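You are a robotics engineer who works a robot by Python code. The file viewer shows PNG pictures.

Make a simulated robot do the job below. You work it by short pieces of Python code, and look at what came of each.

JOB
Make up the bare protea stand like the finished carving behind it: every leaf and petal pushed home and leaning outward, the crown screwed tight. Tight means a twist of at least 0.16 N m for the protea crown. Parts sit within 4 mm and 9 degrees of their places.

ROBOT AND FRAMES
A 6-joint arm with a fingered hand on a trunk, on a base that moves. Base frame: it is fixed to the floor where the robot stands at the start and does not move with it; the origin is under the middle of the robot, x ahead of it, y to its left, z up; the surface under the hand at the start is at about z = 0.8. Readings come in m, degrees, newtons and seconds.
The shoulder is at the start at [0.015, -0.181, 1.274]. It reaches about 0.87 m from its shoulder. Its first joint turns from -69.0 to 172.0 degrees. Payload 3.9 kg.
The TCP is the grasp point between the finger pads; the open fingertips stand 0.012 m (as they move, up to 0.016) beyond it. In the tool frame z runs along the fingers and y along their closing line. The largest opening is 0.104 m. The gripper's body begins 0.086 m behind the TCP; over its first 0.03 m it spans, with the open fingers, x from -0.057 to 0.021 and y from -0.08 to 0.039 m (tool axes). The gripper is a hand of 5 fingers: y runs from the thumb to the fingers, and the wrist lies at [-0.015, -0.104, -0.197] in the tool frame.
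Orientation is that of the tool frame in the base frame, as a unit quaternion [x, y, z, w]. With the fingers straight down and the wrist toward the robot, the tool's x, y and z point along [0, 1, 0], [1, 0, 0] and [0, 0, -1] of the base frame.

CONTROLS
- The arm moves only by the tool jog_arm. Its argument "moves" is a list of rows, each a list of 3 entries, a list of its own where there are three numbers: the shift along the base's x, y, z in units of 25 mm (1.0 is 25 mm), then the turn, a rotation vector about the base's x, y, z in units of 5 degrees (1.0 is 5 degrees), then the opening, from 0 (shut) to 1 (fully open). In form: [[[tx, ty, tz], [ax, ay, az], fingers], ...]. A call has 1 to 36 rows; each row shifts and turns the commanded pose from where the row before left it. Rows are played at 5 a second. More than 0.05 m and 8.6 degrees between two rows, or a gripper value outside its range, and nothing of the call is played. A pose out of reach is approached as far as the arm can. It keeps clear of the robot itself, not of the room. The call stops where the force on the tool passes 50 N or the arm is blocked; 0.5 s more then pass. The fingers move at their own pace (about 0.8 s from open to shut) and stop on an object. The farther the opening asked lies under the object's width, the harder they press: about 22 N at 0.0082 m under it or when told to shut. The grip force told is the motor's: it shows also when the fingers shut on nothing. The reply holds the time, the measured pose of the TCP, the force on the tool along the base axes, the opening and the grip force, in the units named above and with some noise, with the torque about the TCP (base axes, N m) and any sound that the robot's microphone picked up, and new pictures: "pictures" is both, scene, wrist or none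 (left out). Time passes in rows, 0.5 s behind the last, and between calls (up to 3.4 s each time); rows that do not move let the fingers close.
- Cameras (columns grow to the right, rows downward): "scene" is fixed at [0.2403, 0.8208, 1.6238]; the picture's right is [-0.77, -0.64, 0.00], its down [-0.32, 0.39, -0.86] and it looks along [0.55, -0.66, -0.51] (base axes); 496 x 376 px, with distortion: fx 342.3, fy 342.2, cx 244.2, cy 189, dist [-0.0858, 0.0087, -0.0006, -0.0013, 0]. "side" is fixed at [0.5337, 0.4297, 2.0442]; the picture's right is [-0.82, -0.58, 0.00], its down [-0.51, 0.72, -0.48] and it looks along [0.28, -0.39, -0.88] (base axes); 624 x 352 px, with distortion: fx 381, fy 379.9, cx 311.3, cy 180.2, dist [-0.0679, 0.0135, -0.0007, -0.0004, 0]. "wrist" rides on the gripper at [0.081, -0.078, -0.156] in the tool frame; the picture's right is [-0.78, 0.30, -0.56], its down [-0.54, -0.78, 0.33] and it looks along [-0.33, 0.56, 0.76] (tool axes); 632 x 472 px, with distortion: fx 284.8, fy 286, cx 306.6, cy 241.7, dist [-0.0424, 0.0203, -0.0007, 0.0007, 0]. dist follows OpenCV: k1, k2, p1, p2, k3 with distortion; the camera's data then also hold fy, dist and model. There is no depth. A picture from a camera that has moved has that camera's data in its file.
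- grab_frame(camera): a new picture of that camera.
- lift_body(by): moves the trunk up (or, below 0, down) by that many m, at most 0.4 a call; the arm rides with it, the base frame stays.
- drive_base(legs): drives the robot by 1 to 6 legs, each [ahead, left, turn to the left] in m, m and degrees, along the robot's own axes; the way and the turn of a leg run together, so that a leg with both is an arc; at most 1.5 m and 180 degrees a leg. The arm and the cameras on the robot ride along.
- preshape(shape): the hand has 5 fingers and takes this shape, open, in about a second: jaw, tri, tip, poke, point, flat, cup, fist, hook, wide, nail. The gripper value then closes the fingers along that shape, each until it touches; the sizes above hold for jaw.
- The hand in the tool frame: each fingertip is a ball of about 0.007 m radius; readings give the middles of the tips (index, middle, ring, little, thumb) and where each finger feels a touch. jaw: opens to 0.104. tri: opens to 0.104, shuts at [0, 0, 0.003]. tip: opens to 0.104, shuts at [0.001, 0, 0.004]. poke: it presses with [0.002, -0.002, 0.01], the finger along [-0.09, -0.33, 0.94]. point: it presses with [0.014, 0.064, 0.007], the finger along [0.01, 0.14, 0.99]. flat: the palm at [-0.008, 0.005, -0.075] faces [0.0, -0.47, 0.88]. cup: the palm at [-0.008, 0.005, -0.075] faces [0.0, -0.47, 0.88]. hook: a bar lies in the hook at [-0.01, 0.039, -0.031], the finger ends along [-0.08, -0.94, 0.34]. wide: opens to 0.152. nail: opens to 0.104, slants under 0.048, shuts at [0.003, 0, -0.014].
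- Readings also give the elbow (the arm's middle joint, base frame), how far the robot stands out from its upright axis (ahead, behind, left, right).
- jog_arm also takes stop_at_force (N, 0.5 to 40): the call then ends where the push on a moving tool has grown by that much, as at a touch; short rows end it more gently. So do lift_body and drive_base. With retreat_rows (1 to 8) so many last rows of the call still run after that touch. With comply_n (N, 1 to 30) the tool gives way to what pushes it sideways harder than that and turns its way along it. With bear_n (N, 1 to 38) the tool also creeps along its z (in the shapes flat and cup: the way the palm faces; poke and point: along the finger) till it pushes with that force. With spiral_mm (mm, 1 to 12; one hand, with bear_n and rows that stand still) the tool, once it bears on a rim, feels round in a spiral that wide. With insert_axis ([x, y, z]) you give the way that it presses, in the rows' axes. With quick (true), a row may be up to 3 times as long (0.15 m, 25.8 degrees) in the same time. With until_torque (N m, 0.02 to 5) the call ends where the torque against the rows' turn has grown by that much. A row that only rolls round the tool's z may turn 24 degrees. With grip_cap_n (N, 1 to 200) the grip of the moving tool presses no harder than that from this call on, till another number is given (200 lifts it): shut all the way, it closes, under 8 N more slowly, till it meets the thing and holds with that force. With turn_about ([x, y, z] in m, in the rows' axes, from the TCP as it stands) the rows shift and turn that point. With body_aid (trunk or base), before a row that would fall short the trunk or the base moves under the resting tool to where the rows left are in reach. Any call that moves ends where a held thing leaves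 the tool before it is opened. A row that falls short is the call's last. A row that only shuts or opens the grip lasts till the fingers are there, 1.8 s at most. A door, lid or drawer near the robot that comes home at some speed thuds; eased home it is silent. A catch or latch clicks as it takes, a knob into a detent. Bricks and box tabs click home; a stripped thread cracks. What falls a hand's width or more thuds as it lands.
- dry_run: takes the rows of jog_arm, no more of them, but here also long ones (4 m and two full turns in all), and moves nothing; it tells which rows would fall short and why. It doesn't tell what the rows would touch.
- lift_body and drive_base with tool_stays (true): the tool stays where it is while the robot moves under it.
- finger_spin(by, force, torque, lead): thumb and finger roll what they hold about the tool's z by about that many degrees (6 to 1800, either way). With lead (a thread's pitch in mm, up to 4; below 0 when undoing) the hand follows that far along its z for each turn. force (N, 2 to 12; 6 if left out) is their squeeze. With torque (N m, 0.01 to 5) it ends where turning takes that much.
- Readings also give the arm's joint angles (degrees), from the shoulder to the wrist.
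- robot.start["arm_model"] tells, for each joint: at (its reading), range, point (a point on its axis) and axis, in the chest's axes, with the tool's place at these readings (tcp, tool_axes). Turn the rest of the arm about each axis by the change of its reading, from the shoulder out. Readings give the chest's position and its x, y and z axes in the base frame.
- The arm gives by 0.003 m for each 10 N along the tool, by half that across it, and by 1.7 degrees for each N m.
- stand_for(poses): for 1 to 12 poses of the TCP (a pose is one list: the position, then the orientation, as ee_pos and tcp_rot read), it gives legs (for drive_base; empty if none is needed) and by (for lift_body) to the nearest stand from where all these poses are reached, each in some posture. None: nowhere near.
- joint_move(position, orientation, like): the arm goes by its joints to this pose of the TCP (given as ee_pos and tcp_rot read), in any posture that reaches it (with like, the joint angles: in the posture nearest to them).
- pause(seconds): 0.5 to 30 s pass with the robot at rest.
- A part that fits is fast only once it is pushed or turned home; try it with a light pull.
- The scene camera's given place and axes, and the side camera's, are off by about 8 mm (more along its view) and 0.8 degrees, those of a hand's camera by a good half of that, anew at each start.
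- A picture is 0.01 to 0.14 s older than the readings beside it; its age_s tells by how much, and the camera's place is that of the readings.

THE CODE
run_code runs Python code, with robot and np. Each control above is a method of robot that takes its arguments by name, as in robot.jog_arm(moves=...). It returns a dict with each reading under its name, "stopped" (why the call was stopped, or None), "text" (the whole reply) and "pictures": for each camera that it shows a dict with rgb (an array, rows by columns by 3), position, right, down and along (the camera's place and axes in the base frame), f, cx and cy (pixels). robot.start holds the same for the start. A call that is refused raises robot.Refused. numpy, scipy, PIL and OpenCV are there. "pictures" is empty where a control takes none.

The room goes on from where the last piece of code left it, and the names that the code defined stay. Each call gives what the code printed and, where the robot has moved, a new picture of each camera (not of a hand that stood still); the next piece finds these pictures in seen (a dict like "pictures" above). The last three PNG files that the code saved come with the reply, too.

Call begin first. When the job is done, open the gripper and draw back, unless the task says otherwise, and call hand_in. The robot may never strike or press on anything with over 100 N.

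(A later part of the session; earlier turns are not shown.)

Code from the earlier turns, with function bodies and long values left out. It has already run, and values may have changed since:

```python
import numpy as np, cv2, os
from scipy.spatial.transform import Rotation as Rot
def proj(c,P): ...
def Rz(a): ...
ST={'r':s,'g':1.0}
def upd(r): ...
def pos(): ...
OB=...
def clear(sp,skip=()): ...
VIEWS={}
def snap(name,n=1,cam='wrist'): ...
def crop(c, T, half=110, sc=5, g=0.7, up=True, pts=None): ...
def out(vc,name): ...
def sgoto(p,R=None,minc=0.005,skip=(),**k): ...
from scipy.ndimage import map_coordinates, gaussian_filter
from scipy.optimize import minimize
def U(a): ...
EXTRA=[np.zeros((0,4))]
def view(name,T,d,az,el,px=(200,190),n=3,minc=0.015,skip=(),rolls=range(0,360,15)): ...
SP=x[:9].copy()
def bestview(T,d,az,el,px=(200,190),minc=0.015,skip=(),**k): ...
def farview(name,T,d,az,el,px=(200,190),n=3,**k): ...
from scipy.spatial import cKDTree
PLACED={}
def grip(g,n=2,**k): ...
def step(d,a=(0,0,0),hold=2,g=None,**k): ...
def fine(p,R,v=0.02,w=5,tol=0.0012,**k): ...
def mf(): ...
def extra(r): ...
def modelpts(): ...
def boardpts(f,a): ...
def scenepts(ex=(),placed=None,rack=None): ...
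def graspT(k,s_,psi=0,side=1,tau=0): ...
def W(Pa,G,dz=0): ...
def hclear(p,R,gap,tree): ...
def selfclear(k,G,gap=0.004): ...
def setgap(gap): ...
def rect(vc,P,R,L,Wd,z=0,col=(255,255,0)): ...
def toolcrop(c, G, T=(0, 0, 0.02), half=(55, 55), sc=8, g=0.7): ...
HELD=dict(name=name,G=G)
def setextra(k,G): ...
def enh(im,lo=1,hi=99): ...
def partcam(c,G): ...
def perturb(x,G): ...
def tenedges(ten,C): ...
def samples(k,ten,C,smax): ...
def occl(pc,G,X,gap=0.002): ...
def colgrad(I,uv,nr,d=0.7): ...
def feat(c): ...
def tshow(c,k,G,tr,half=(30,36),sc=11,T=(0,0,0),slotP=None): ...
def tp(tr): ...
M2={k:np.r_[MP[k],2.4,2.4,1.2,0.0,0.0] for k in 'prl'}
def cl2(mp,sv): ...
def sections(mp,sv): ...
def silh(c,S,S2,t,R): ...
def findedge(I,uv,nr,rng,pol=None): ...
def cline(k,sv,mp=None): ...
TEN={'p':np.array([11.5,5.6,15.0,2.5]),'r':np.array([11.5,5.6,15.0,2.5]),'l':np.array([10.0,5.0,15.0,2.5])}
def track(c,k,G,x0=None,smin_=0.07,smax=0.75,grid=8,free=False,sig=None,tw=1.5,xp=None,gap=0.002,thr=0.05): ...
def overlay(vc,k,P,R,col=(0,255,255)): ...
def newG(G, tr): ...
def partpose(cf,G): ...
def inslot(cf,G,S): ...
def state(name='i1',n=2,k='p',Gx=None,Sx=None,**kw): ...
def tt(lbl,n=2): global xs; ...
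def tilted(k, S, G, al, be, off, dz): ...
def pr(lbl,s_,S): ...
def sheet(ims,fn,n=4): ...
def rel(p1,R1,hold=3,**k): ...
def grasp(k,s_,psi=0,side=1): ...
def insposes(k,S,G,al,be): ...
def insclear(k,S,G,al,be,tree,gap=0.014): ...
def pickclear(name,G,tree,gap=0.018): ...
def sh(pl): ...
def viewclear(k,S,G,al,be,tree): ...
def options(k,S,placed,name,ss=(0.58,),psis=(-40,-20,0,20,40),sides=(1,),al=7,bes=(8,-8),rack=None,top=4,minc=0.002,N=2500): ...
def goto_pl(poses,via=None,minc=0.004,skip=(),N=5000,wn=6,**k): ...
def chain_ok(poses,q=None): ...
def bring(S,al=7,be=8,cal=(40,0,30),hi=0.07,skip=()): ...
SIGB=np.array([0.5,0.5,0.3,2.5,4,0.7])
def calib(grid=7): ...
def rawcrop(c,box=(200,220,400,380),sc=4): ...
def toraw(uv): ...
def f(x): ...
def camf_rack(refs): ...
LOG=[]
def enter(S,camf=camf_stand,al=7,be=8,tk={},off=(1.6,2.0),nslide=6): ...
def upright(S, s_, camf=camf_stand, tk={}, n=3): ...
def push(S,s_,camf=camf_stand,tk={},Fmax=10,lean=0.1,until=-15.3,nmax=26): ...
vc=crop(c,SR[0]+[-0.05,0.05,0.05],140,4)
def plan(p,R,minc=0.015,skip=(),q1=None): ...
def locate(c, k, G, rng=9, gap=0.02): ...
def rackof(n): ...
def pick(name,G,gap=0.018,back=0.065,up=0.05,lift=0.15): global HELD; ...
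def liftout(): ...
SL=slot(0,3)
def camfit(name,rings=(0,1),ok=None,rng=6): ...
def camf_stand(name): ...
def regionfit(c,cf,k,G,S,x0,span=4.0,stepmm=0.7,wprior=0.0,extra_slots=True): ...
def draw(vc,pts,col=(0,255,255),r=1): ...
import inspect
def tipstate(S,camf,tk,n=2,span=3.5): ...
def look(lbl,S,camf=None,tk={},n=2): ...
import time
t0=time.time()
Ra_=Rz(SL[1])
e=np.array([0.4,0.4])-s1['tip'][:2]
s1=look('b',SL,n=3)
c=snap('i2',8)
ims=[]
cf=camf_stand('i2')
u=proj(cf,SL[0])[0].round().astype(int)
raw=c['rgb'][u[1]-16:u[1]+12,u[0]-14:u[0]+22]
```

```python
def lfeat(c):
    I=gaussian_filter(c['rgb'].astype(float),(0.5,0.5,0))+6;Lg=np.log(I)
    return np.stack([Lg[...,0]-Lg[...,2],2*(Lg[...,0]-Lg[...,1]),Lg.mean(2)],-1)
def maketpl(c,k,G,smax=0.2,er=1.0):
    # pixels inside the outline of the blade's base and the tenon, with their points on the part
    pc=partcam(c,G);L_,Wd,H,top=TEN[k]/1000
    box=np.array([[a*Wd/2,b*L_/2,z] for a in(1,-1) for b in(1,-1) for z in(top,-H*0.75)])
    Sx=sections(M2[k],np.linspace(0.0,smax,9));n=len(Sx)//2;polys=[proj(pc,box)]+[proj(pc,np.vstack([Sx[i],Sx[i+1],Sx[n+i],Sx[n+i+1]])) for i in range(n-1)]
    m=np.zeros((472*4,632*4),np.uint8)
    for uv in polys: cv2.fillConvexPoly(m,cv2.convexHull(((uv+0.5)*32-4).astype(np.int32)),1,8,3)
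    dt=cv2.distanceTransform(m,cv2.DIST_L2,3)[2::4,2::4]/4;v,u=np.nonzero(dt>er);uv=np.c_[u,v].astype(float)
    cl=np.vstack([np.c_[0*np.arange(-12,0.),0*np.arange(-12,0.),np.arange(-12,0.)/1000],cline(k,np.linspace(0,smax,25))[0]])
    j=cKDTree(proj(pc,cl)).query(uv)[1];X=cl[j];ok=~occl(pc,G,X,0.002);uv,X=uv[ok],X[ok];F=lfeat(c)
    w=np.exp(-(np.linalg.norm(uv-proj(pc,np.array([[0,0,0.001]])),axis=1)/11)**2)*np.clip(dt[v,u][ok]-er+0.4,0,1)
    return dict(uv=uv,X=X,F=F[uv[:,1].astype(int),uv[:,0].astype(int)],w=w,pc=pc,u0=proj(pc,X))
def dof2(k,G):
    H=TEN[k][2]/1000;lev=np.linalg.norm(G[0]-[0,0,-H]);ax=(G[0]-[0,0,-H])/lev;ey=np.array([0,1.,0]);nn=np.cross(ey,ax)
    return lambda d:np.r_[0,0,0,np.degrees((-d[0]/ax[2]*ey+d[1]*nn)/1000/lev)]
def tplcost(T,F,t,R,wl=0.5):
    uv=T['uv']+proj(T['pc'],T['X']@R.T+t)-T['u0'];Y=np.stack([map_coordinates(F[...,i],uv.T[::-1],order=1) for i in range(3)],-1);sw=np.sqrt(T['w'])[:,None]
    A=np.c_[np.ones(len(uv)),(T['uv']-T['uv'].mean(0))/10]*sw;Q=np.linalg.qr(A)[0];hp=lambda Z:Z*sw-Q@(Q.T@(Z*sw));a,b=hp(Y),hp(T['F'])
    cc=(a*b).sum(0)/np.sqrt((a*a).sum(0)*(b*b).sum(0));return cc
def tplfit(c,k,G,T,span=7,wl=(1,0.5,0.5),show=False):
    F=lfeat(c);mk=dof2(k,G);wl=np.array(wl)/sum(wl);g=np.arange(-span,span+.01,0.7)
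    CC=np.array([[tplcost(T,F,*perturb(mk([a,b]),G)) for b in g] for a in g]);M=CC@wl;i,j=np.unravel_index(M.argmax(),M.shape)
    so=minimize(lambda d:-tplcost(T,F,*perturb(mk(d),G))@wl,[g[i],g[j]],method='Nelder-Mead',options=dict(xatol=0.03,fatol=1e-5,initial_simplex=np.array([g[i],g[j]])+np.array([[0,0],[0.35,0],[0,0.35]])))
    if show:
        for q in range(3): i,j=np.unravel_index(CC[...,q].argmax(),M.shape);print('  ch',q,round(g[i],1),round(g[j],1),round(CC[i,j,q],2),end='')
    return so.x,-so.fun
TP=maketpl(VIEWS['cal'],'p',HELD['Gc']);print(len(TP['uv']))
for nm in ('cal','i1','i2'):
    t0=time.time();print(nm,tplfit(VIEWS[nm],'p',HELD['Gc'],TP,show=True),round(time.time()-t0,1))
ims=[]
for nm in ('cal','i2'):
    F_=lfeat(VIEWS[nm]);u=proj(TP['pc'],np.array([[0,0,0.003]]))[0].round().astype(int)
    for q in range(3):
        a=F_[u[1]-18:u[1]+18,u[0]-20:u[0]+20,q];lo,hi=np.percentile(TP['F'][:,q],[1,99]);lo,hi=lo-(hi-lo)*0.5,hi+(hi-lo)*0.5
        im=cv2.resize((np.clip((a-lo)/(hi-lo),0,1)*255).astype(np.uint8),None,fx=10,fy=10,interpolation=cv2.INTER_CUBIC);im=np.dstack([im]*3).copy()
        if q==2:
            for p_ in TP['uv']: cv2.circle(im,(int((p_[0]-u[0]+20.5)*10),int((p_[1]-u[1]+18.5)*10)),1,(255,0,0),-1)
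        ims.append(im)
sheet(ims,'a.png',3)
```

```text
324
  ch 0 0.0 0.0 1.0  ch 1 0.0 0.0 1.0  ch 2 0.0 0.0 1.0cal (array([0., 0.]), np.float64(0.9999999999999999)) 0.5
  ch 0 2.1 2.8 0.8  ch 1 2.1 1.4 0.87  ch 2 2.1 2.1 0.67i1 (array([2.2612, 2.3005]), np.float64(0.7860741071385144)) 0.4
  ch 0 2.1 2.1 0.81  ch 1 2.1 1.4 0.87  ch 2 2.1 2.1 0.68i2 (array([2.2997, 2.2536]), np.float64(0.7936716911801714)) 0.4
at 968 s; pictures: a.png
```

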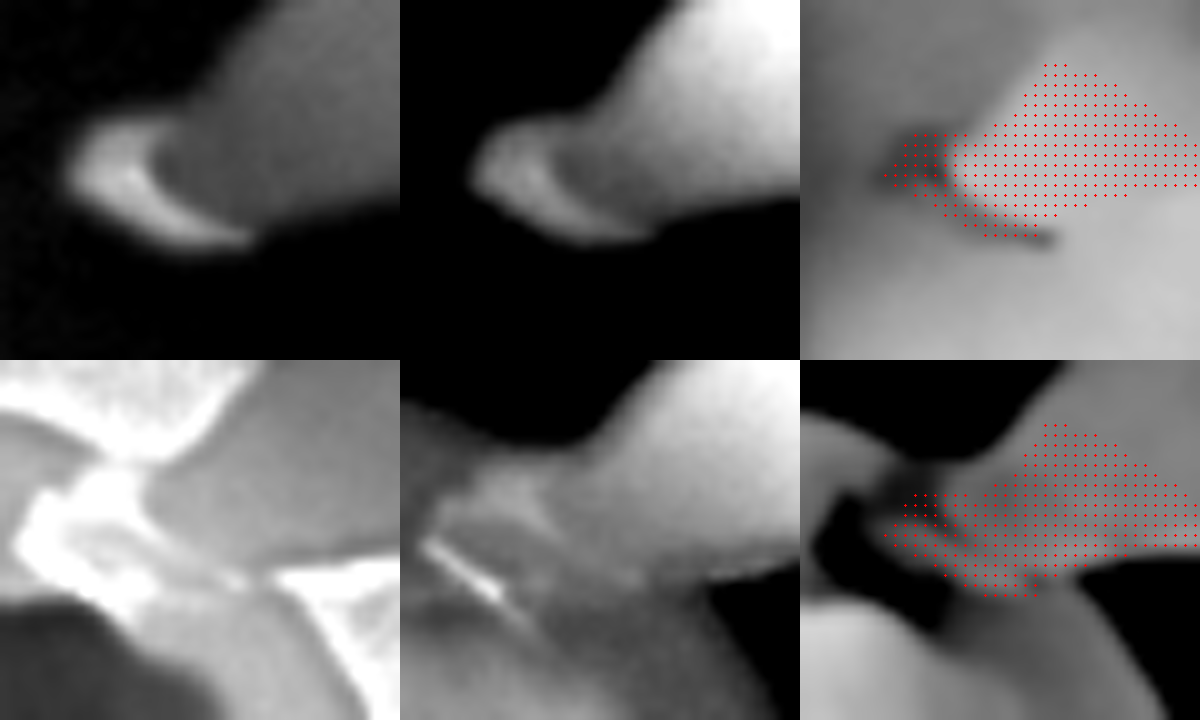

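```python
HELD['tpl']=TP
def tipstate(S,camf,tk,n=2):
    k,G=HELD['k'],HELD['Gc'];c=snap('i1',n);cf=camf('i1');P,Rp=partpose(cf,G);Ra=Rz(S[1]);H=TEN[k][2]/1000
    nom=Ra.T@(P+Rp@[0,0,-H]-S[0])*1000
    d,cc=tplfit(c,k,G,HELD['tpl']);x=dof2(k,G)(d);t,R=perturb(x,G)
    tip=Ra.T@(P+Rp@(t+R@[0,0,-H])-S[0])*1000;ang=np.degrees(Rot.from_matrix(Ra.T@Rp@R).as_rotvec())
    tr=dict(x=x,t=t,R=R,ten=TEN[k],tg=np.zeros((0,2)),pc=HELD['tpl']['pc'],conf=cc)
    return dict(c=c,cf=cf,nom=nom,tip=tip,d=d,ang=ang,tr=tr,sp=inslot(cf,G,S),F=Ra.T@mf(),cam=Ra.T@(cf['position']-S[0]))
def look(lbl,S,camf=None,tk={},n=2):
    s_=tipstate(S,camf or camf_stand,tk,n);print(lbl,'nom',np.round(s_['nom'],1),'tip',np.round(s_['tip'],1),'d',np.round(s_['d'],1),'ang',np.round(s_['ang'],1),'F',np.round(s_['F'],2),'cc',round(s_['tr']['conf'],2),HELD.get('nf'),extra(ST['r']) or '')
    a=tshow(s_['c'],HELD['k'],HELD['Gc'],s_['tr'],half=(15,18),sc=9,slotP=s_['sp'],T=(0,0,-0.008))
    b=enh(toolcrop(s_['c'],HELD['Gc'],T=(0,0,-0.008),half=(15,18),sc=9)['rgb'])
    LOG.append(np.vstack([a,b]));return s_
LOG.clear();s1=look('0',SL)
for i in range(3):
    e=np.array([1.3,1.5])-s1['tip'][:2]
    if np.abs(e).max()<0.6: break
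    step(Ra_@np.r_[e*0.8,0.3 if i==0 else 0],hold=3);s1=look('b',SL,n=3)
sheet(LOG,'a.png',4)
```

```text
0 nom [ 1.9 -2.9  1.8] tip [ 4.1 -0.7  2. ] d [2.3 2.2] ang [ 9.5 -8.5 -0.1] F [0.1  0.   0.12] cc 0.8 8 
b nom [-0.4 -1.   1.2] tip [1.6 1.4 1.5] d [2.  2.3] ang [ 9.6 -8.4 -0.1] F [ 0.04 -0.08 -0.17] cc 0.79 8
at 969 s; pictures: scene, wrist, side, a.png
```

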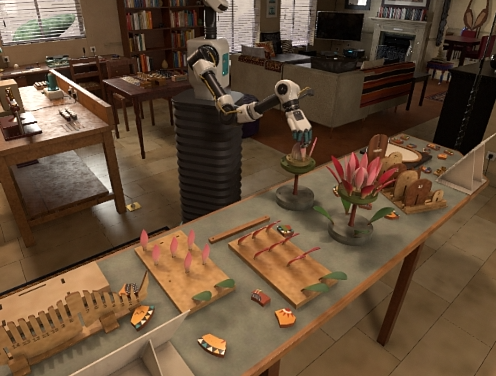

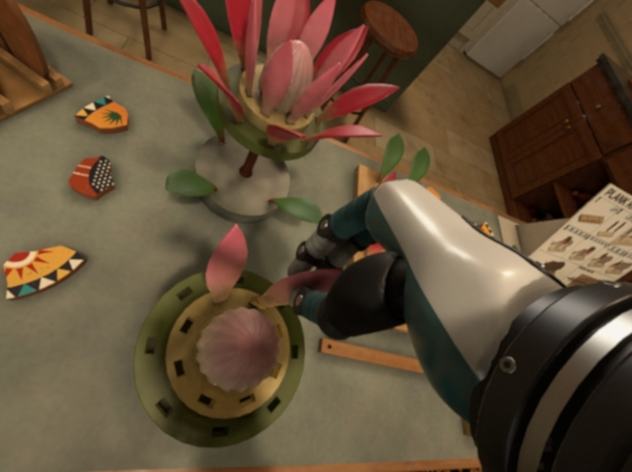

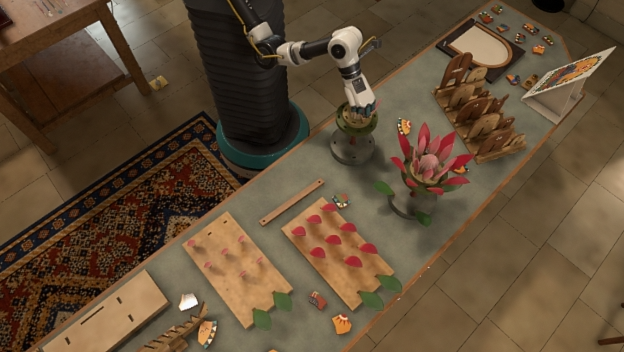

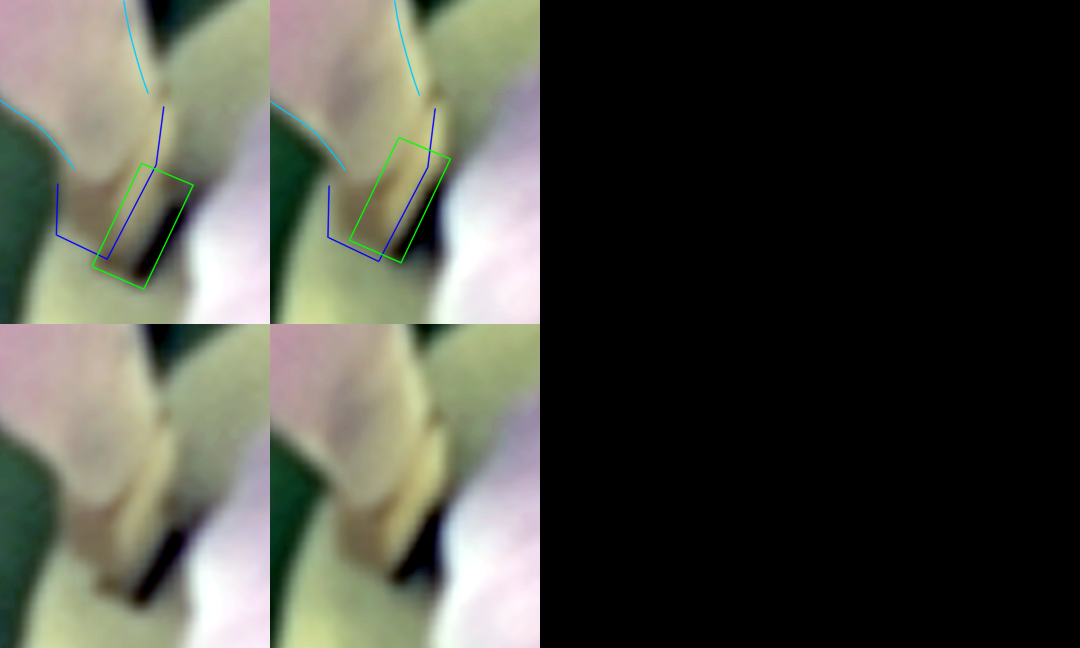

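```python
LOG.clear();cmd=np.zeros(3)
for i in range(14):
    F=s1['F'][2]
    d=np.array([-0.1,0,-0.45]) if F<0.3 else np.array([-0.5,-0.35,min(0.15+0.25*F,0.6)])
    cmd+=d;step(Ra_@d,hold=5);print(np.round(cmd,1),end=' ');s1=look('f',SL,n=2)
    if s1['tip'][2]<-3: break
sheet(LOG[::2],'a.png',7)
```

```text
[-0.1  0.  -0.4] f nom [-1.1 -0.4  1.1] tip [0.8 2.  1.4] d [2.  2.4] ang [ 9.7 -8.3 -0.1] F [-0.08  0.32  0.2 ] cc 0.76 8 
[-0.2  0.  -0.9] f nom [-1.1 -0.5  1.1] tip [0.9 1.9 1.4] d [2.  2.3] ang [ 9.6 -8.4 -0.1] F [-0.49  0.08 -0.11] cc 0.75 8 
[-0.3  0.  -1.4] f nom [-1.1 -1.  -0.2] tip [0.6 0.9 0. ] d [1.7 1.9] ang [ 9.3 -8.2 -0. ] F [ 0.06 -0.13  0.11] cc 0.81 8 
[-0.4  0.  -1.8] f nom [-1.2 -0.9 -0.2] tip [0.6 0.9 0. ] d [1.7 1.8] ang [ 9.3 -8.2 -0. ] F [-0.08 -0.06  0.01] cc 0.81 8 
[-0.5  0.  -2.2] f nom [-1.7 -0.3 -1.2] tip [ 0.8  1.6 -1. ] d [2.5 1.8] ang [ 9.3 -8.7 -0. ] F [ 0.29 -0.3   1.27] cc 0.8 8 
[-1.  -0.4 -1.8] f nom [-1.9 -0.7 -0.2] tip [ 0.5  1.5 -0. ] d [2.4 2.1] ang [ 9.4 -8.6 -0.1] F [0.04 0.03 0.01] cc 0.79 8 
[-1.1 -0.4 -2.2] f nom [-2.  -1.2 -1.3] tip [ 0.5  0.9 -1.1] d [2.4 2.1] ang [ 9.4 -8.6 -0.1] F [-0.01 -0.19 -0.07] cc 0.83 8 
[-1.2 -0.4 -2.7] f nom [-1.9 -1.2 -1.4] tip [ 0.7  1.  -1.2] d [2.6 2.2] ang [ 9.5 -8.8 -0.1] F [ 0.24  0.14 -0.15] cc 0.83 8 
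[-1.3 -0.4 -3.1] f nom [-2.9 -1.3 -1.4] tip [ 0.7  1.  -1.2] d [3.5 2.2] ang [ 9.6 -9.4 -0.1] F [ 0.21  0.05 -0.28] cc 0.77 8 
[-1.4 -0.4 -3.6] f nom [-2.6 -0.9 -2.6] tip [ 1.   0.6 -2.6] d [3.6 1.4] ang [ 9.1 -9.5 -0.1] F [ 0.39 -0.43  0.16] cc 0.78 8 
[-1.5 -0.4 -4. ] f nom [-2.7 -1.2 -2.7] tip [ 1.   0.3 -2.6] d [3.6 1.5] ang [ 9.2 -9.5 -0. ] F [ 0.42  0.   -0.04] cc 0.8 8 
[-1.6 -0.4 -4.5] f nom [-2.  -0.4 -4. ] tip [ 1.1  0.6 -4. ] d [3.1 1. ] ang [ 8.6 -9.2 -0. ] F [-0.15 -0.05  0.16] cc 0.79 8
at 984 s; pictures: scene, wrist, side, a.png
```

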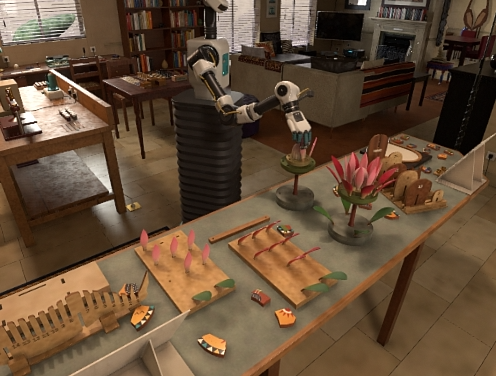

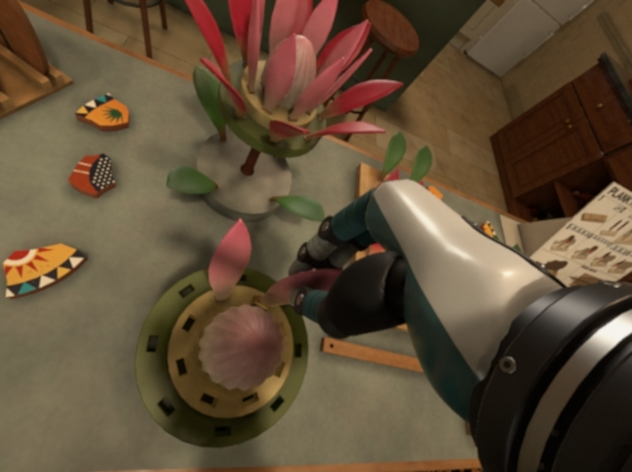

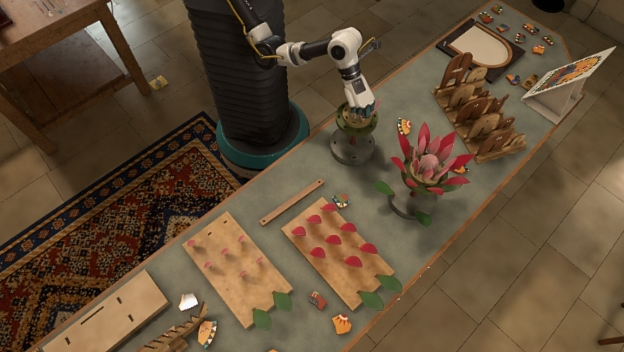

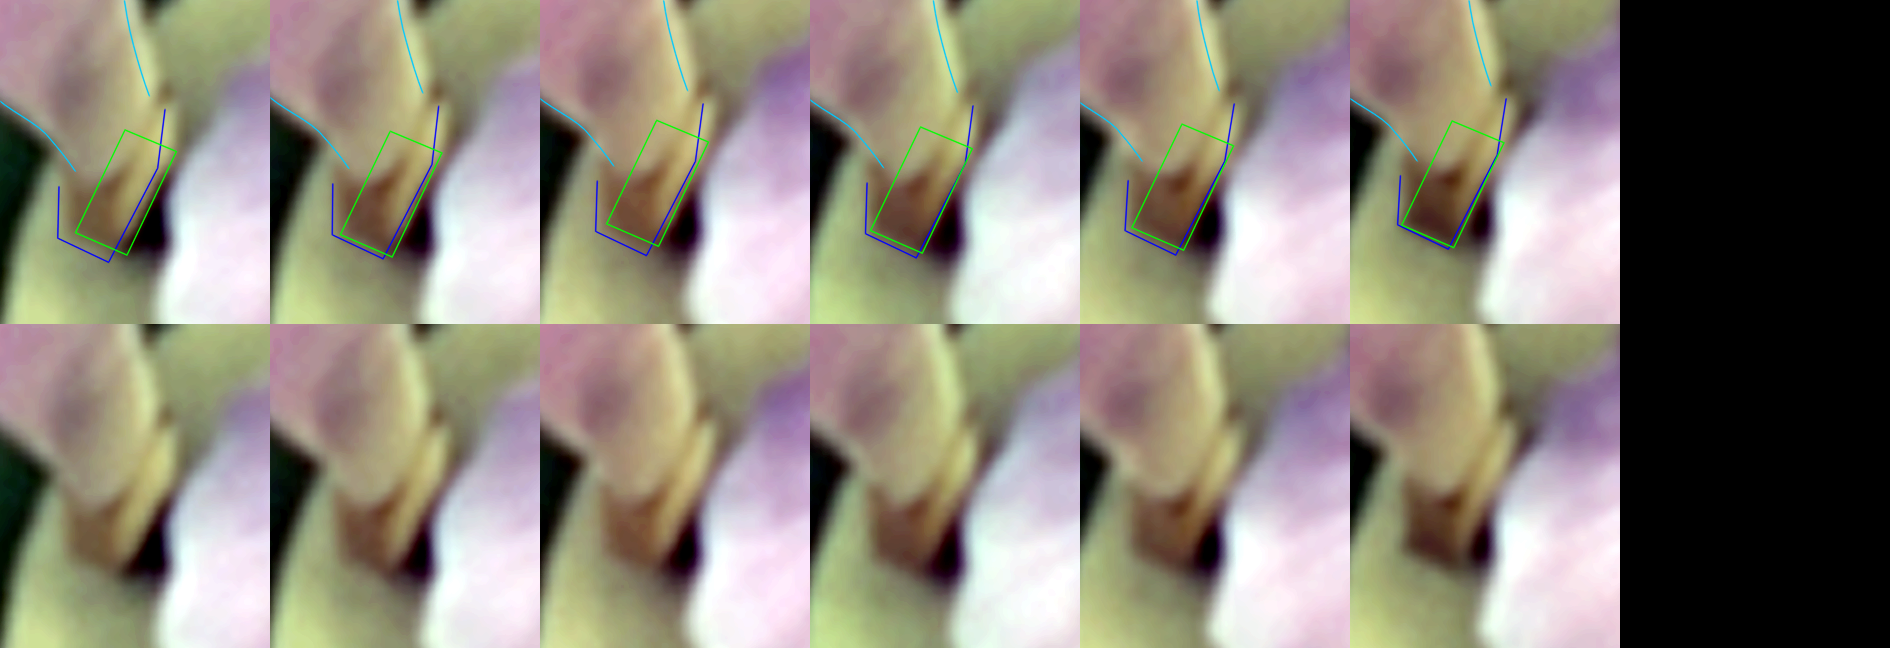

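```python
LOG.clear()
s1=upright(SL,s1,camf_stand)
s1=push(SL,s1,camf_stand,Fmax=10)
sheet(LOG[::2],'a.png',7)
```

```text
upright nom [-2.8 -0.8 -3.7] tip [ 0.8  0.7 -3.9] d [3.6 1.5] ang [ 6.2 -7.3 -0.1] F [ 0.18 -0.01 -0.29] cc 0.79 6 
upright nom [-0.5 -1.8 -5. ] tip [ 0.8  0.4 -5.1] d [1.2 2.1] ang [ 4.2 -3.2 -0.2] F [ 0.06 -0.   -0.11] cc 0.79 6 
upright nom [ 0.3 -0.5 -6. ] tip [-0.5  0.  -5.9] d [-0.8  0.5] ang [ 0.2  0.6 -0.1] F [ 0.04 -0.27 -0.04] cc 0.87 6 
push nom [ 0.5 -0.1 -8.1] tip [-0.6 -0.2 -7.8] d [-1.2 -0.1] ang [-0.1  0.7 -0.1] F [-0.09 -0.03 -0.21] cc 0.84 6 
push nom [  0.4   0.2 -10.7] tip [ -0.5  -0.8 -10.5] d [-0.9 -0.9] ang [-0.7  0.6  0.1] F [ 0.26 -0.27  0.04] cc 0.85 6 
push nom [  0.4   0.2 -12.1] tip [ -0.5  -0.9 -11.9] d [-0.9 -1.2] ang [-0.9  0.5  0.1] F [ 0.18 -0.06 -0.37] cc 0.81 6 
push nom [  0.5   0.4 -13. ] tip [ -0.8  -1.7 -12.8] d [-1.3 -2.1] ang [-1.5  0.8  0.2] F [-0.19  0.09 -0.13] cc 0.77 6 
push nom [  0.4   0.7 -14.2] tip [ -0.9  -1.8 -13.9] d [-1.4 -2.5] ang [-1.9  0.8  0.3] F [ 0.15  0.02 -0.25] cc 0.74 6 
push nom [  0.4   0.8 -15.8] tip [ -0.8  -1.9 -15.5] d [-1.2 -2.7] ang [-2.1  0.8  0.4] F [ 0.05 -0.12  0.  ] cc 0.74 6 
push nom [  0.4   0.9 -17.2] tip [ -1.2  -2.6 -16.8] d [-1.6 -3.5] ang [-2.7  1.1  0.4] F [ 0.15 -0.14  0.26] cc 0.76 6 
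push nom [  0.7   1.  -17.2] tip [ -1.   -2.7 -16.8] d [-1.7 -3.7] ang [-2.7  1.2  0.4] F [ 0.03 -0.49  2.07] cc 0.76 6 
push nom [  0.9   1.4 -17.8] tip [ -0.8  -2.5 -17.4] d [-1.7 -3.9] ang [-2.9  1.1  0.5] F [ 0.41 -0.55  3.79] cc 0.74 6 
push nom [  0.9   1.4 -17.4] tip [ -1.2  -2.8 -16.9] d [-2.1 -4.2] ang [-3.1  1.4  0.5] F [ 0.72 -0.37  3.63] cc 0.72 6 
push nom [  1.4   1.3 -18. ] tip [ -0.9  -2.8 -17.5] d [-2.3 -4.2] ang [-3.   1.5  0.5] F [ 0.16 -0.38  5.66] cc 0.75 6 
push nom [  1.5   1.  -18.6] tip [ -0.8  -3.1 -18. ] d [-2.3 -4.1] ang [-3.   1.5  0.4] F [-0.46 -0.29  6.81] cc 0.76 6 
push nom [ -0.    0.5 -22.1] tip [ -0.   -4.3 -22. ] d [ 0.  -4.7] ang [-3.4 -0.2  0.6] F [ 0.08 -0.44  3.37] cc 0.71 6 
push nom [ -0.   -0.  -21.9] tip [  0.4  -4.2 -22. ] d [ 0.4 -4.1] ang [-2.9 -0.5  0.5] F [0.59 0.03 4.28] cc 0.71 6 
push nom [  0.2  -0.  -22.9] tip [  0.4  -5.  -22.8] d [ 0.2 -5. ] ang [-3.4 -0.3  0.6] F [ 0.16 -0.67  5.39] cc 0.7 6 
push nom [  0.1  -0.2 -23.6] tip [  1.   -4.9 -23.7] d [ 0.8 -4.7] ang [-3.2 -0.9  0.6] F [-0.48 -0.2   7.42] cc 0.7 6 
push nom [ -0.2  -0.3 -23.8] tip [  1.2  -5.4 -24. ] d [ 1.5 -5.1] ang [-3.5 -1.5  0.6] F [ 0.8  -0.63  6.75] cc 0.73 6 
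push nom [ -1.4  -0.7 -27.8] tip [  2.6  -6.9 -28.2] d [ 3.9 -6.2] ang [-4.5 -3.   0.8] F [-0.72 -0.43  3.05] cc 0.76 6 
push nom [ -1.3  -0.6 -28.2] tip [  2.5  -7.  -28.6] d [ 3.7 -6.4] ang [-4.7 -3.   0.8] F [-0.51 -0.19  4.28] cc 0.73 6 
push nom [ -1.4  -0.9 -28.9] tip [  2.7  -6.4 -29.5] d [ 4.1 -5.5] ang [-3.8 -3.3  0.8] F [ 0.03 -0.39  5.11] cc 0.73 6 
push nom [ -1.3  -0.6 -29.1] tip [  2.8  -7.1 -29.6] d [ 4.  -6.4] ang [-4.5 -3.2  0.9] F [-0.55 -0.66  5.97] cc 0.72 6 
push nom [ -2.8  -1.2 -32.2] tip [  3.9  -8.3 -32.9] d [ 6.6 -7.1] ang [-5.2 -5.   1. ] F [-0.16 -0.57  3.08] cc 0.72 6 
push nom [ -2.5  -1.8 -32.8] tip [  4.1  -8.1 -33.6] d [ 6.5 -6.2] ang [-4.4 -5.   0.9] F [-0.76 -0.09  5.03] cc 0.74 6 
push nom [ -2.6  -1.7 -32.8] tip [  4.1  -8.  -33.6] d [ 6.6 -6.3] ang [-4.4 -5.1  0.9] F [-0.53 -0.52  4.99] cc 0.71 6 
push nom [ -3.8  -2.3 -35. ] tip [  4.9  -8.7 -36. ] d [ 8.6 -6.5] ang [-4.6 -6.5  0.9] F [ 0.57 -0.44  3.67] cc 0.64 6 
push nom [ -3.6  -2.2 -34.7] tip [  4.9  -8.8 -35.7] d [ 8.4 -6.7] ang [-4.8 -6.3  0.9] F [ 0.23 -0.59  4.57] cc 0.66 6
at 1012 s; pictures: scene, wrist, side, a.png
```

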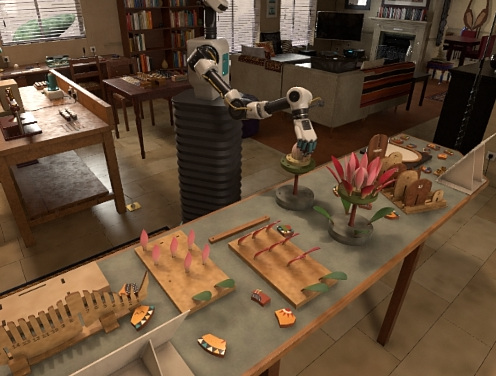

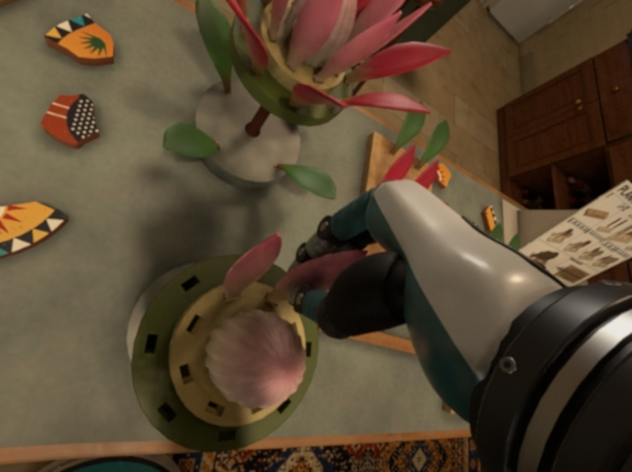

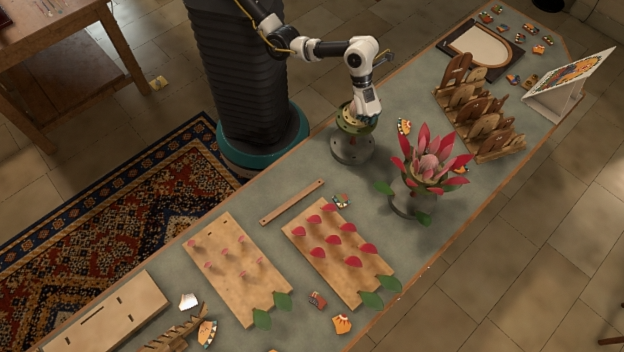

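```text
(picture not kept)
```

```python
LOG.clear()
step((0,0,2),hold=2);print(mf())
grip(setgap(0.016),3);print(ST['r'].get('touch'),mf())
pg,Rg=W(SL,HELD['G'])
fine(pg-0.04*Rg[:,2],Rg,v=0.01,stop_at_force=3)
c=snap('chk',3);cf=camf_stand('chk')
def seatshow(cf,S,k,half=(45,60),sc=7,dz=0.05):
    vc=crop(cf,S[0]+[0,0,dz],half,sc);overlay(vc,k,S[0],Rz(S[1]),col=(0,200,255));return vc['rgb']
out(np.hstack([seatshow(cf,SL,'p'),seatshow(cf,PLACED['p0'],'p')]),'a.png')
```

```text
[-0.3   0.91  2.6 ]
None [-0.07  0.09  0.76]
at 1018 s; pictures: scene, wrist, side, a.png
```

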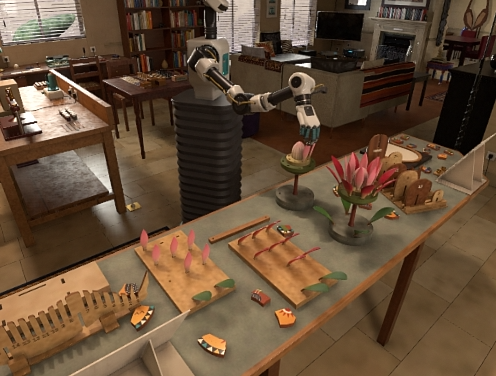

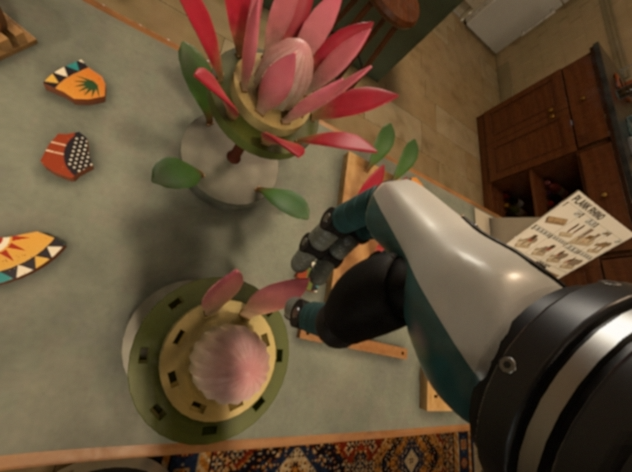

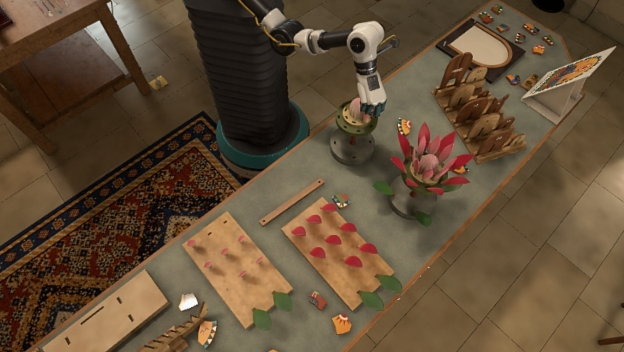

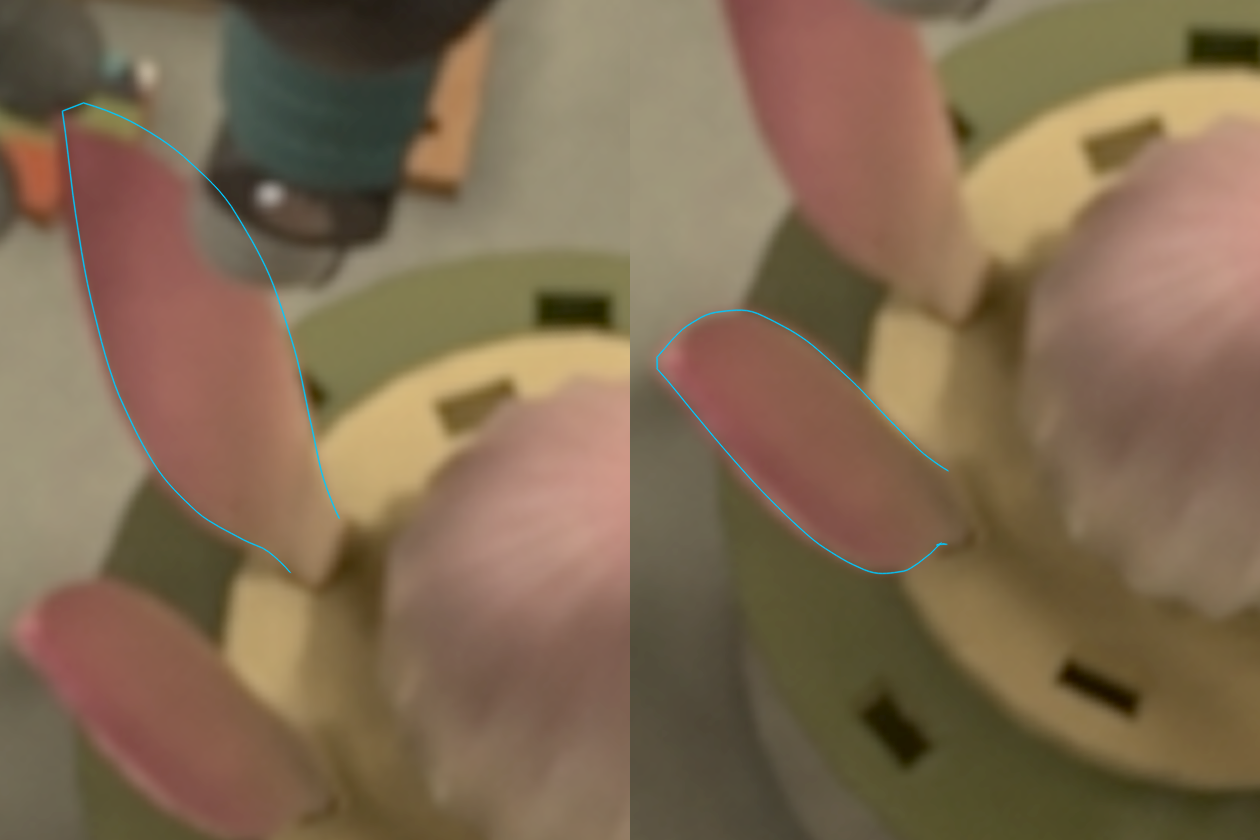

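```python
def nomz(S,G,camf=camf_stand):
    snap('nz',2);cf=camf('nz');P,Rp=partpose(cf,G);return Rz(S[1]).T@(P-S[0])*1000
fine(pg,Rg,v=0.01,stop_at_force=3)
grip(0.08,1,grip_cap_n=15);grip(0,6);print(ST['r']['grasp_force'],ST['r'].get('touch'),mf(),nomz(SL,HELD['G']))
for i in range(10):
    step((0,0,-1.0),hold=3);F=Ra_.T@mf();print('push',np.round(F,1),np.round(nomz(SL,HELD['G']),1),extra(ST['r']) or '')
    if F[2]>10: break
for i in range(14):
    step((0,0,1.0),hold=3);F=Ra_.T@mf();print('pull',np.round(F,1),np.round(nomz(SL,HELD['G']),1),extra(ST['r']) or '')
    if F[2]<-2 or nomz(SL,HELD['G'])[2]>3: break
```

```text
15.1 [[0.0081, 0.0033, 0.003], [-0.0083, 0.0022, 0.0034], None, None, [-0.0001, -0.0024, 0.0031]] [0.06 0.13 0.17] [-0.7442 -0.4495 -1.5586]
push [ 0.4 -0.   0.7] [-0.8 -0.4 -2.2] 
push [-0.  -0.8  0.7] [-0.7  0.6 -2.4] 
push [-0.5 -0.3  3.2] [ 0.3  0.3 -3. ] 
push [-0.3 -0.5  3.5] [ 0.4  0.4 -3.1] 
push [-0.2 -0.3  5.2] [ 0.6  0.5 -3.1] 
push [-0.6 -0.4  6.8] [ 0.8  0.5 -3.3] 
push [ 0.  -0.5  8.2] [ 0.7  0.6 -3.4] 
push [-0.9 -0.5  8.7] [ 0.9  0.7 -3.4] 
push [-1.1 -0.4 10.1] [ 1.1  0.7 -3.5] 
pull [ 0.6 -0.3  9.9] [ 0.8  0.3 -3.8] 
pull [-0.6 -0.5  8.8] [ 0.9  0.2 -3.8] 
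pull [-0.9 -0.6  7.3] [ 0.9  0.3 -3.6] 
pull [-1.3 -0.   5.7] [ 0.8  0.3 -3.5] 
pull [-0.8 -0.7  4.1] [ 0.6  0.3 -3.4] 
pull [-0.3  0.1  2.7] [ 0.5  0.4 -3.2] 
pull [-0.1  0.3  1.6] [-0.1 -0.2 -2.8] 
pull [-0.1  0.2  1.1] [-0.  -0.6 -2.9] 
pull [-0.3  0.2 -0.1] [-0.6 -0.3 -1.5] 
pull [-0.1  0.2  0. ] [-0.8 -0.5 -0.9] 
pull [0.4 0.1 0. ] [-0.9 -0.3  0. ] 
pull [ 0.1 -0.2  0.4] [0.1 0.4 1.9] 
pull [-0.2 -0.6 -0.5] [0.5 0.3 2.1] 
pull [ 0.1 -0.2 -0.1] [0.3 0.4 4.1]
at 1045 s; pictures: scene, wrist, side
```

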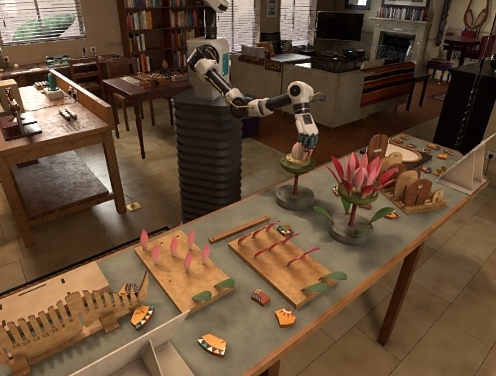

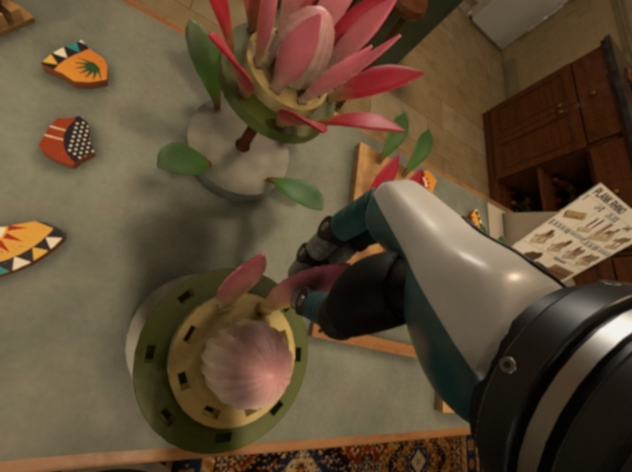

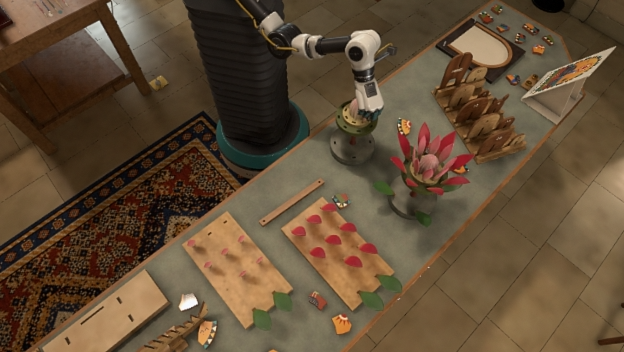

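```python
for i in range(12):
    step((0,0,-1.5 if i<3 else -0.8),hold=3);F=Ra_.T@mf();print('push',np.round(F,1),np.round(nomz(SL,HELD['G']),1),extra(ST['r']) or '')
    if F[2]>4: break
step((0,0,2),hold=2);grip(setgap(0.016),3)
fine(pg-0.075*Rg[:,2],Rg,v=0.012,stop_at_force=3)
PLACED['p1']=SL;EXTRA[0]=np.zeros((0,4))
print(OB['crown'],OB['stand'],OB['model'])
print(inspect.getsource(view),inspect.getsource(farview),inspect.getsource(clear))
```

```text
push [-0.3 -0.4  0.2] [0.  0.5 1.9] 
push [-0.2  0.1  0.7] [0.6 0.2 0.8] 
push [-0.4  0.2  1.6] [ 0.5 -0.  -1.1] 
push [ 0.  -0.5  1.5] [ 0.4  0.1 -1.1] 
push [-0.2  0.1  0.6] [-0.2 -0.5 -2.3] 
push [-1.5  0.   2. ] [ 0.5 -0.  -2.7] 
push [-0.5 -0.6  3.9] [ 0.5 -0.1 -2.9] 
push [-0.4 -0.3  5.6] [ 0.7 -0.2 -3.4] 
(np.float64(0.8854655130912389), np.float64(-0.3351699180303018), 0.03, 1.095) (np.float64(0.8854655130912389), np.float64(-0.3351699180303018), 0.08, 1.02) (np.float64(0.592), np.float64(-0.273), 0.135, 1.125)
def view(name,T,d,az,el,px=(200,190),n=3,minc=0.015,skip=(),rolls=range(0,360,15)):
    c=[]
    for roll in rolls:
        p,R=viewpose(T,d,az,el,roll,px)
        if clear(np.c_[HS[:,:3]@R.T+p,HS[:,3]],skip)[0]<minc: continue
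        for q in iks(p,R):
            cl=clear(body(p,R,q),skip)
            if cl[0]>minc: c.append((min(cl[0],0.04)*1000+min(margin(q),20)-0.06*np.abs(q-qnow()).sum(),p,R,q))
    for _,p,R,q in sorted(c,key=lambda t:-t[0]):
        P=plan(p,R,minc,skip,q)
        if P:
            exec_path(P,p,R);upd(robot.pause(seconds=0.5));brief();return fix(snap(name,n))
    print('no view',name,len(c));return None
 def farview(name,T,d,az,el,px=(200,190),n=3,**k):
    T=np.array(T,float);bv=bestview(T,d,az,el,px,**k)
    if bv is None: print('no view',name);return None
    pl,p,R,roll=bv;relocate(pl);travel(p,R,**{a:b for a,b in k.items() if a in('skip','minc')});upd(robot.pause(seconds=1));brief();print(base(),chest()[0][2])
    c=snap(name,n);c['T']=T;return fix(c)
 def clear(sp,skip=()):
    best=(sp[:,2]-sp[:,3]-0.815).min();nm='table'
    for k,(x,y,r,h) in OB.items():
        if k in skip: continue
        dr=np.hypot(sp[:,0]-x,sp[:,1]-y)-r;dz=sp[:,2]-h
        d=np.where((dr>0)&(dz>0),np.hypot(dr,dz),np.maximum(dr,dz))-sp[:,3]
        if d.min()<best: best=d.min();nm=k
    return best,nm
at 1060 s; pictures: scene, wrist, side
```

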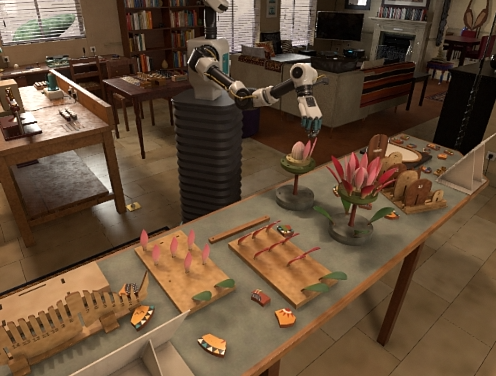

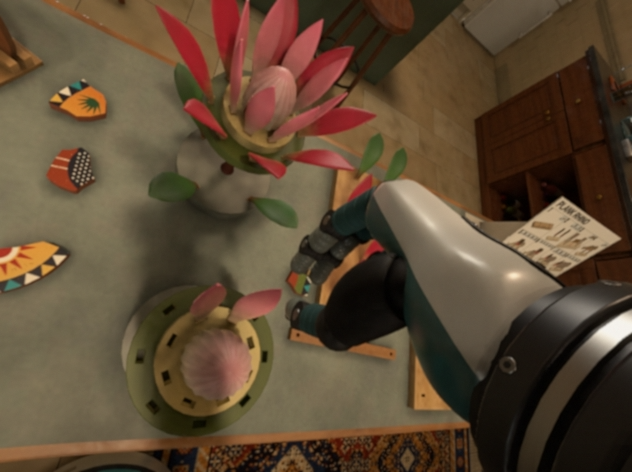

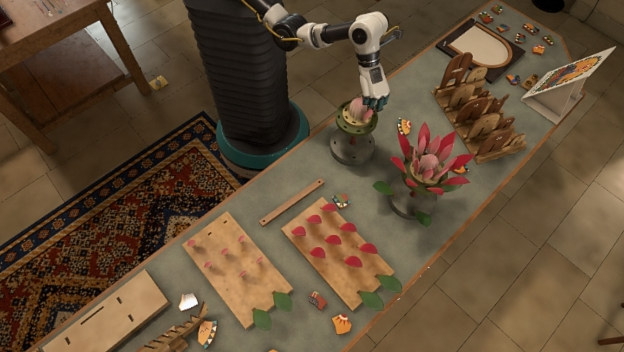

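```python
def updOB():
    for n_,(P,a) in PLACED.items():
        if n_[0]=='p': OB['o'+n_]=(*(P+0.013*U(a))[:2],0.02,1.124)
        elif n_[0]=='r': OB['o'+n_]=(*(P+0.036*U(a))[:2],0.036,1.093)
        else: OB['o'+n_]=(*(P+0.05*U(a))[:2],0.05,0.915)
updOB()
sgoto(pos()+[0,0,0.05],minc=0.0)
c=farview('sv1',[0.845,-0.33,1.065],0.17,95,10,px=(230,200),n=4)
vc=crop(c,[0.85,-0.33,1.06],(110,125),4.5);out(vc['rgb'],'a.png')
```

```text
no view sv1
Traceback (most recent call last):
  File "code110", line 9, in <module>
    vc=crop(c,[0.85,-0.33,1.06],(110,125),4.5);out(vc['rgb'],'a.png')
  File "code8", line 4, in crop
    C=np.array(c['position']);d=np.array(T)-C;D=np.linalg.norm(d);d/=D
               ~^^^^^^^^^^^^
TypeError: 'NoneType' object is not subscriptable
at 1061 s; pictures: scene, wrist, side
```

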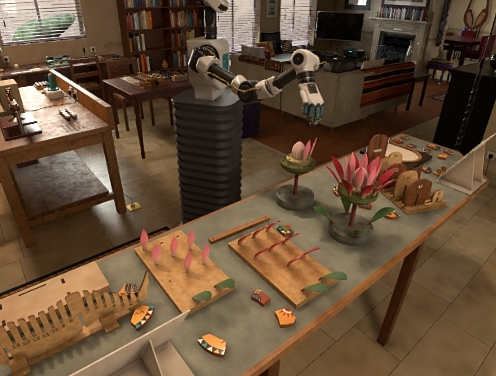

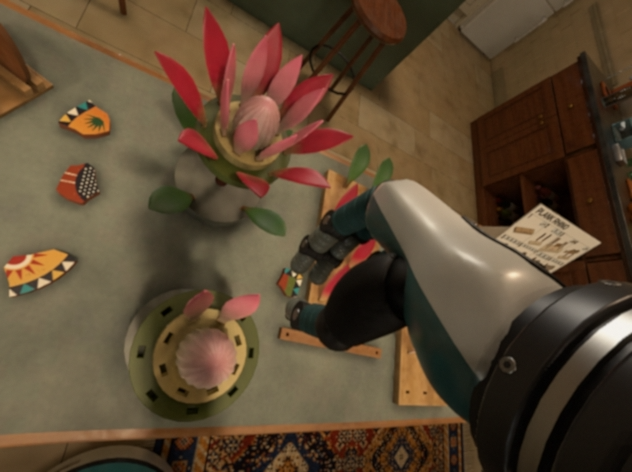

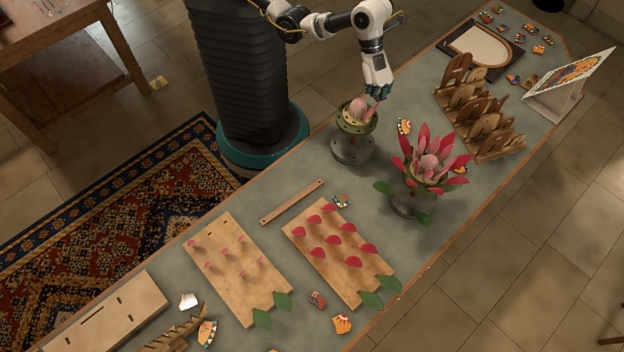

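```python
Tv=np.array([0.845,-0.33,1.065])
for d_,az_,el_,px_ in [(0.17,95,10,(110,200)),(0.17,80,10,(110,120)),(0.2,85,10,(140,200)),(0.22,85,10,(140,200)),(0.17,270,10,(110,200)),(0.2,270,10,(140,200))]:
    bv=bestview(Tv,d_,az_,el_,px_);print(d_,az_,el_,px_,None if bv is None else (np.round([bv[0][k_] for k_ in 'xyhzS'],2),bv[3]))
```

```text
0.17 95 10 (110, 200) (array([  1.42,  -0.29, 201.4 ,   1.25,  22.  ]), 270)
0.17 80 10 (110, 120) (array([  1.52,  -0.38, 190.37,   1.34,  21.84]), 180)
0.2 85 10 (140, 200) (array([  1.45,  -0.28, 201.4 ,   1.34,  22.  ]), 270)
0.22 85 10 (140, 200) (array([  1.56,  -0.29, 206.36,   1.34,  21.6 ]), 150)
0.17 270 10 (110, 200) (array([  1.46,  -0.65, 201.4 ,   1.34,  22.  ]), 240)
0.2 270 10 (140, 200) (array([  1.46,  -0.67, 201.4 ,   1.34,  22.  ]), 240)
at 1061 s; pictures: none, as the robot has not moved
```

```python
c=farview('sv1',Tv,0.17,80,10,px=(110,120),n=4)
cf=camf_stand('sv1')
vc=crop(c,[0.86,-0.33,1.06],(110,135),4.0);a=vc['rgb'].copy()
for n_,S_ in PLACED.items(): overlay(vc,'p',S_[0],Rz(S_[1]),col=(0,200,255))
draw(vc,[np.array([SP[0],SP[1],SP[2]])+0.0505*U(a_) for a_ in range(0,360,10)],(255,0,0),1)
out(np.hstack([a,vc['rgb']]),'a.png')
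```

```text
t 1072.5 p [ 0.9436 -0.3287  1.1653] F [-0.1, -0.4, -0.6] T [0.03, 0.01, -0.01] gap 0.0162 gf 0.2 q [32.6, 28.5, 0.0, 78.0, 116.8, -93.5, 147.2]  
[   1.5191   -0.3758 -169.8   ] 1.3482
at 1072 s; pictures: scene, wrist, side, a.png
```

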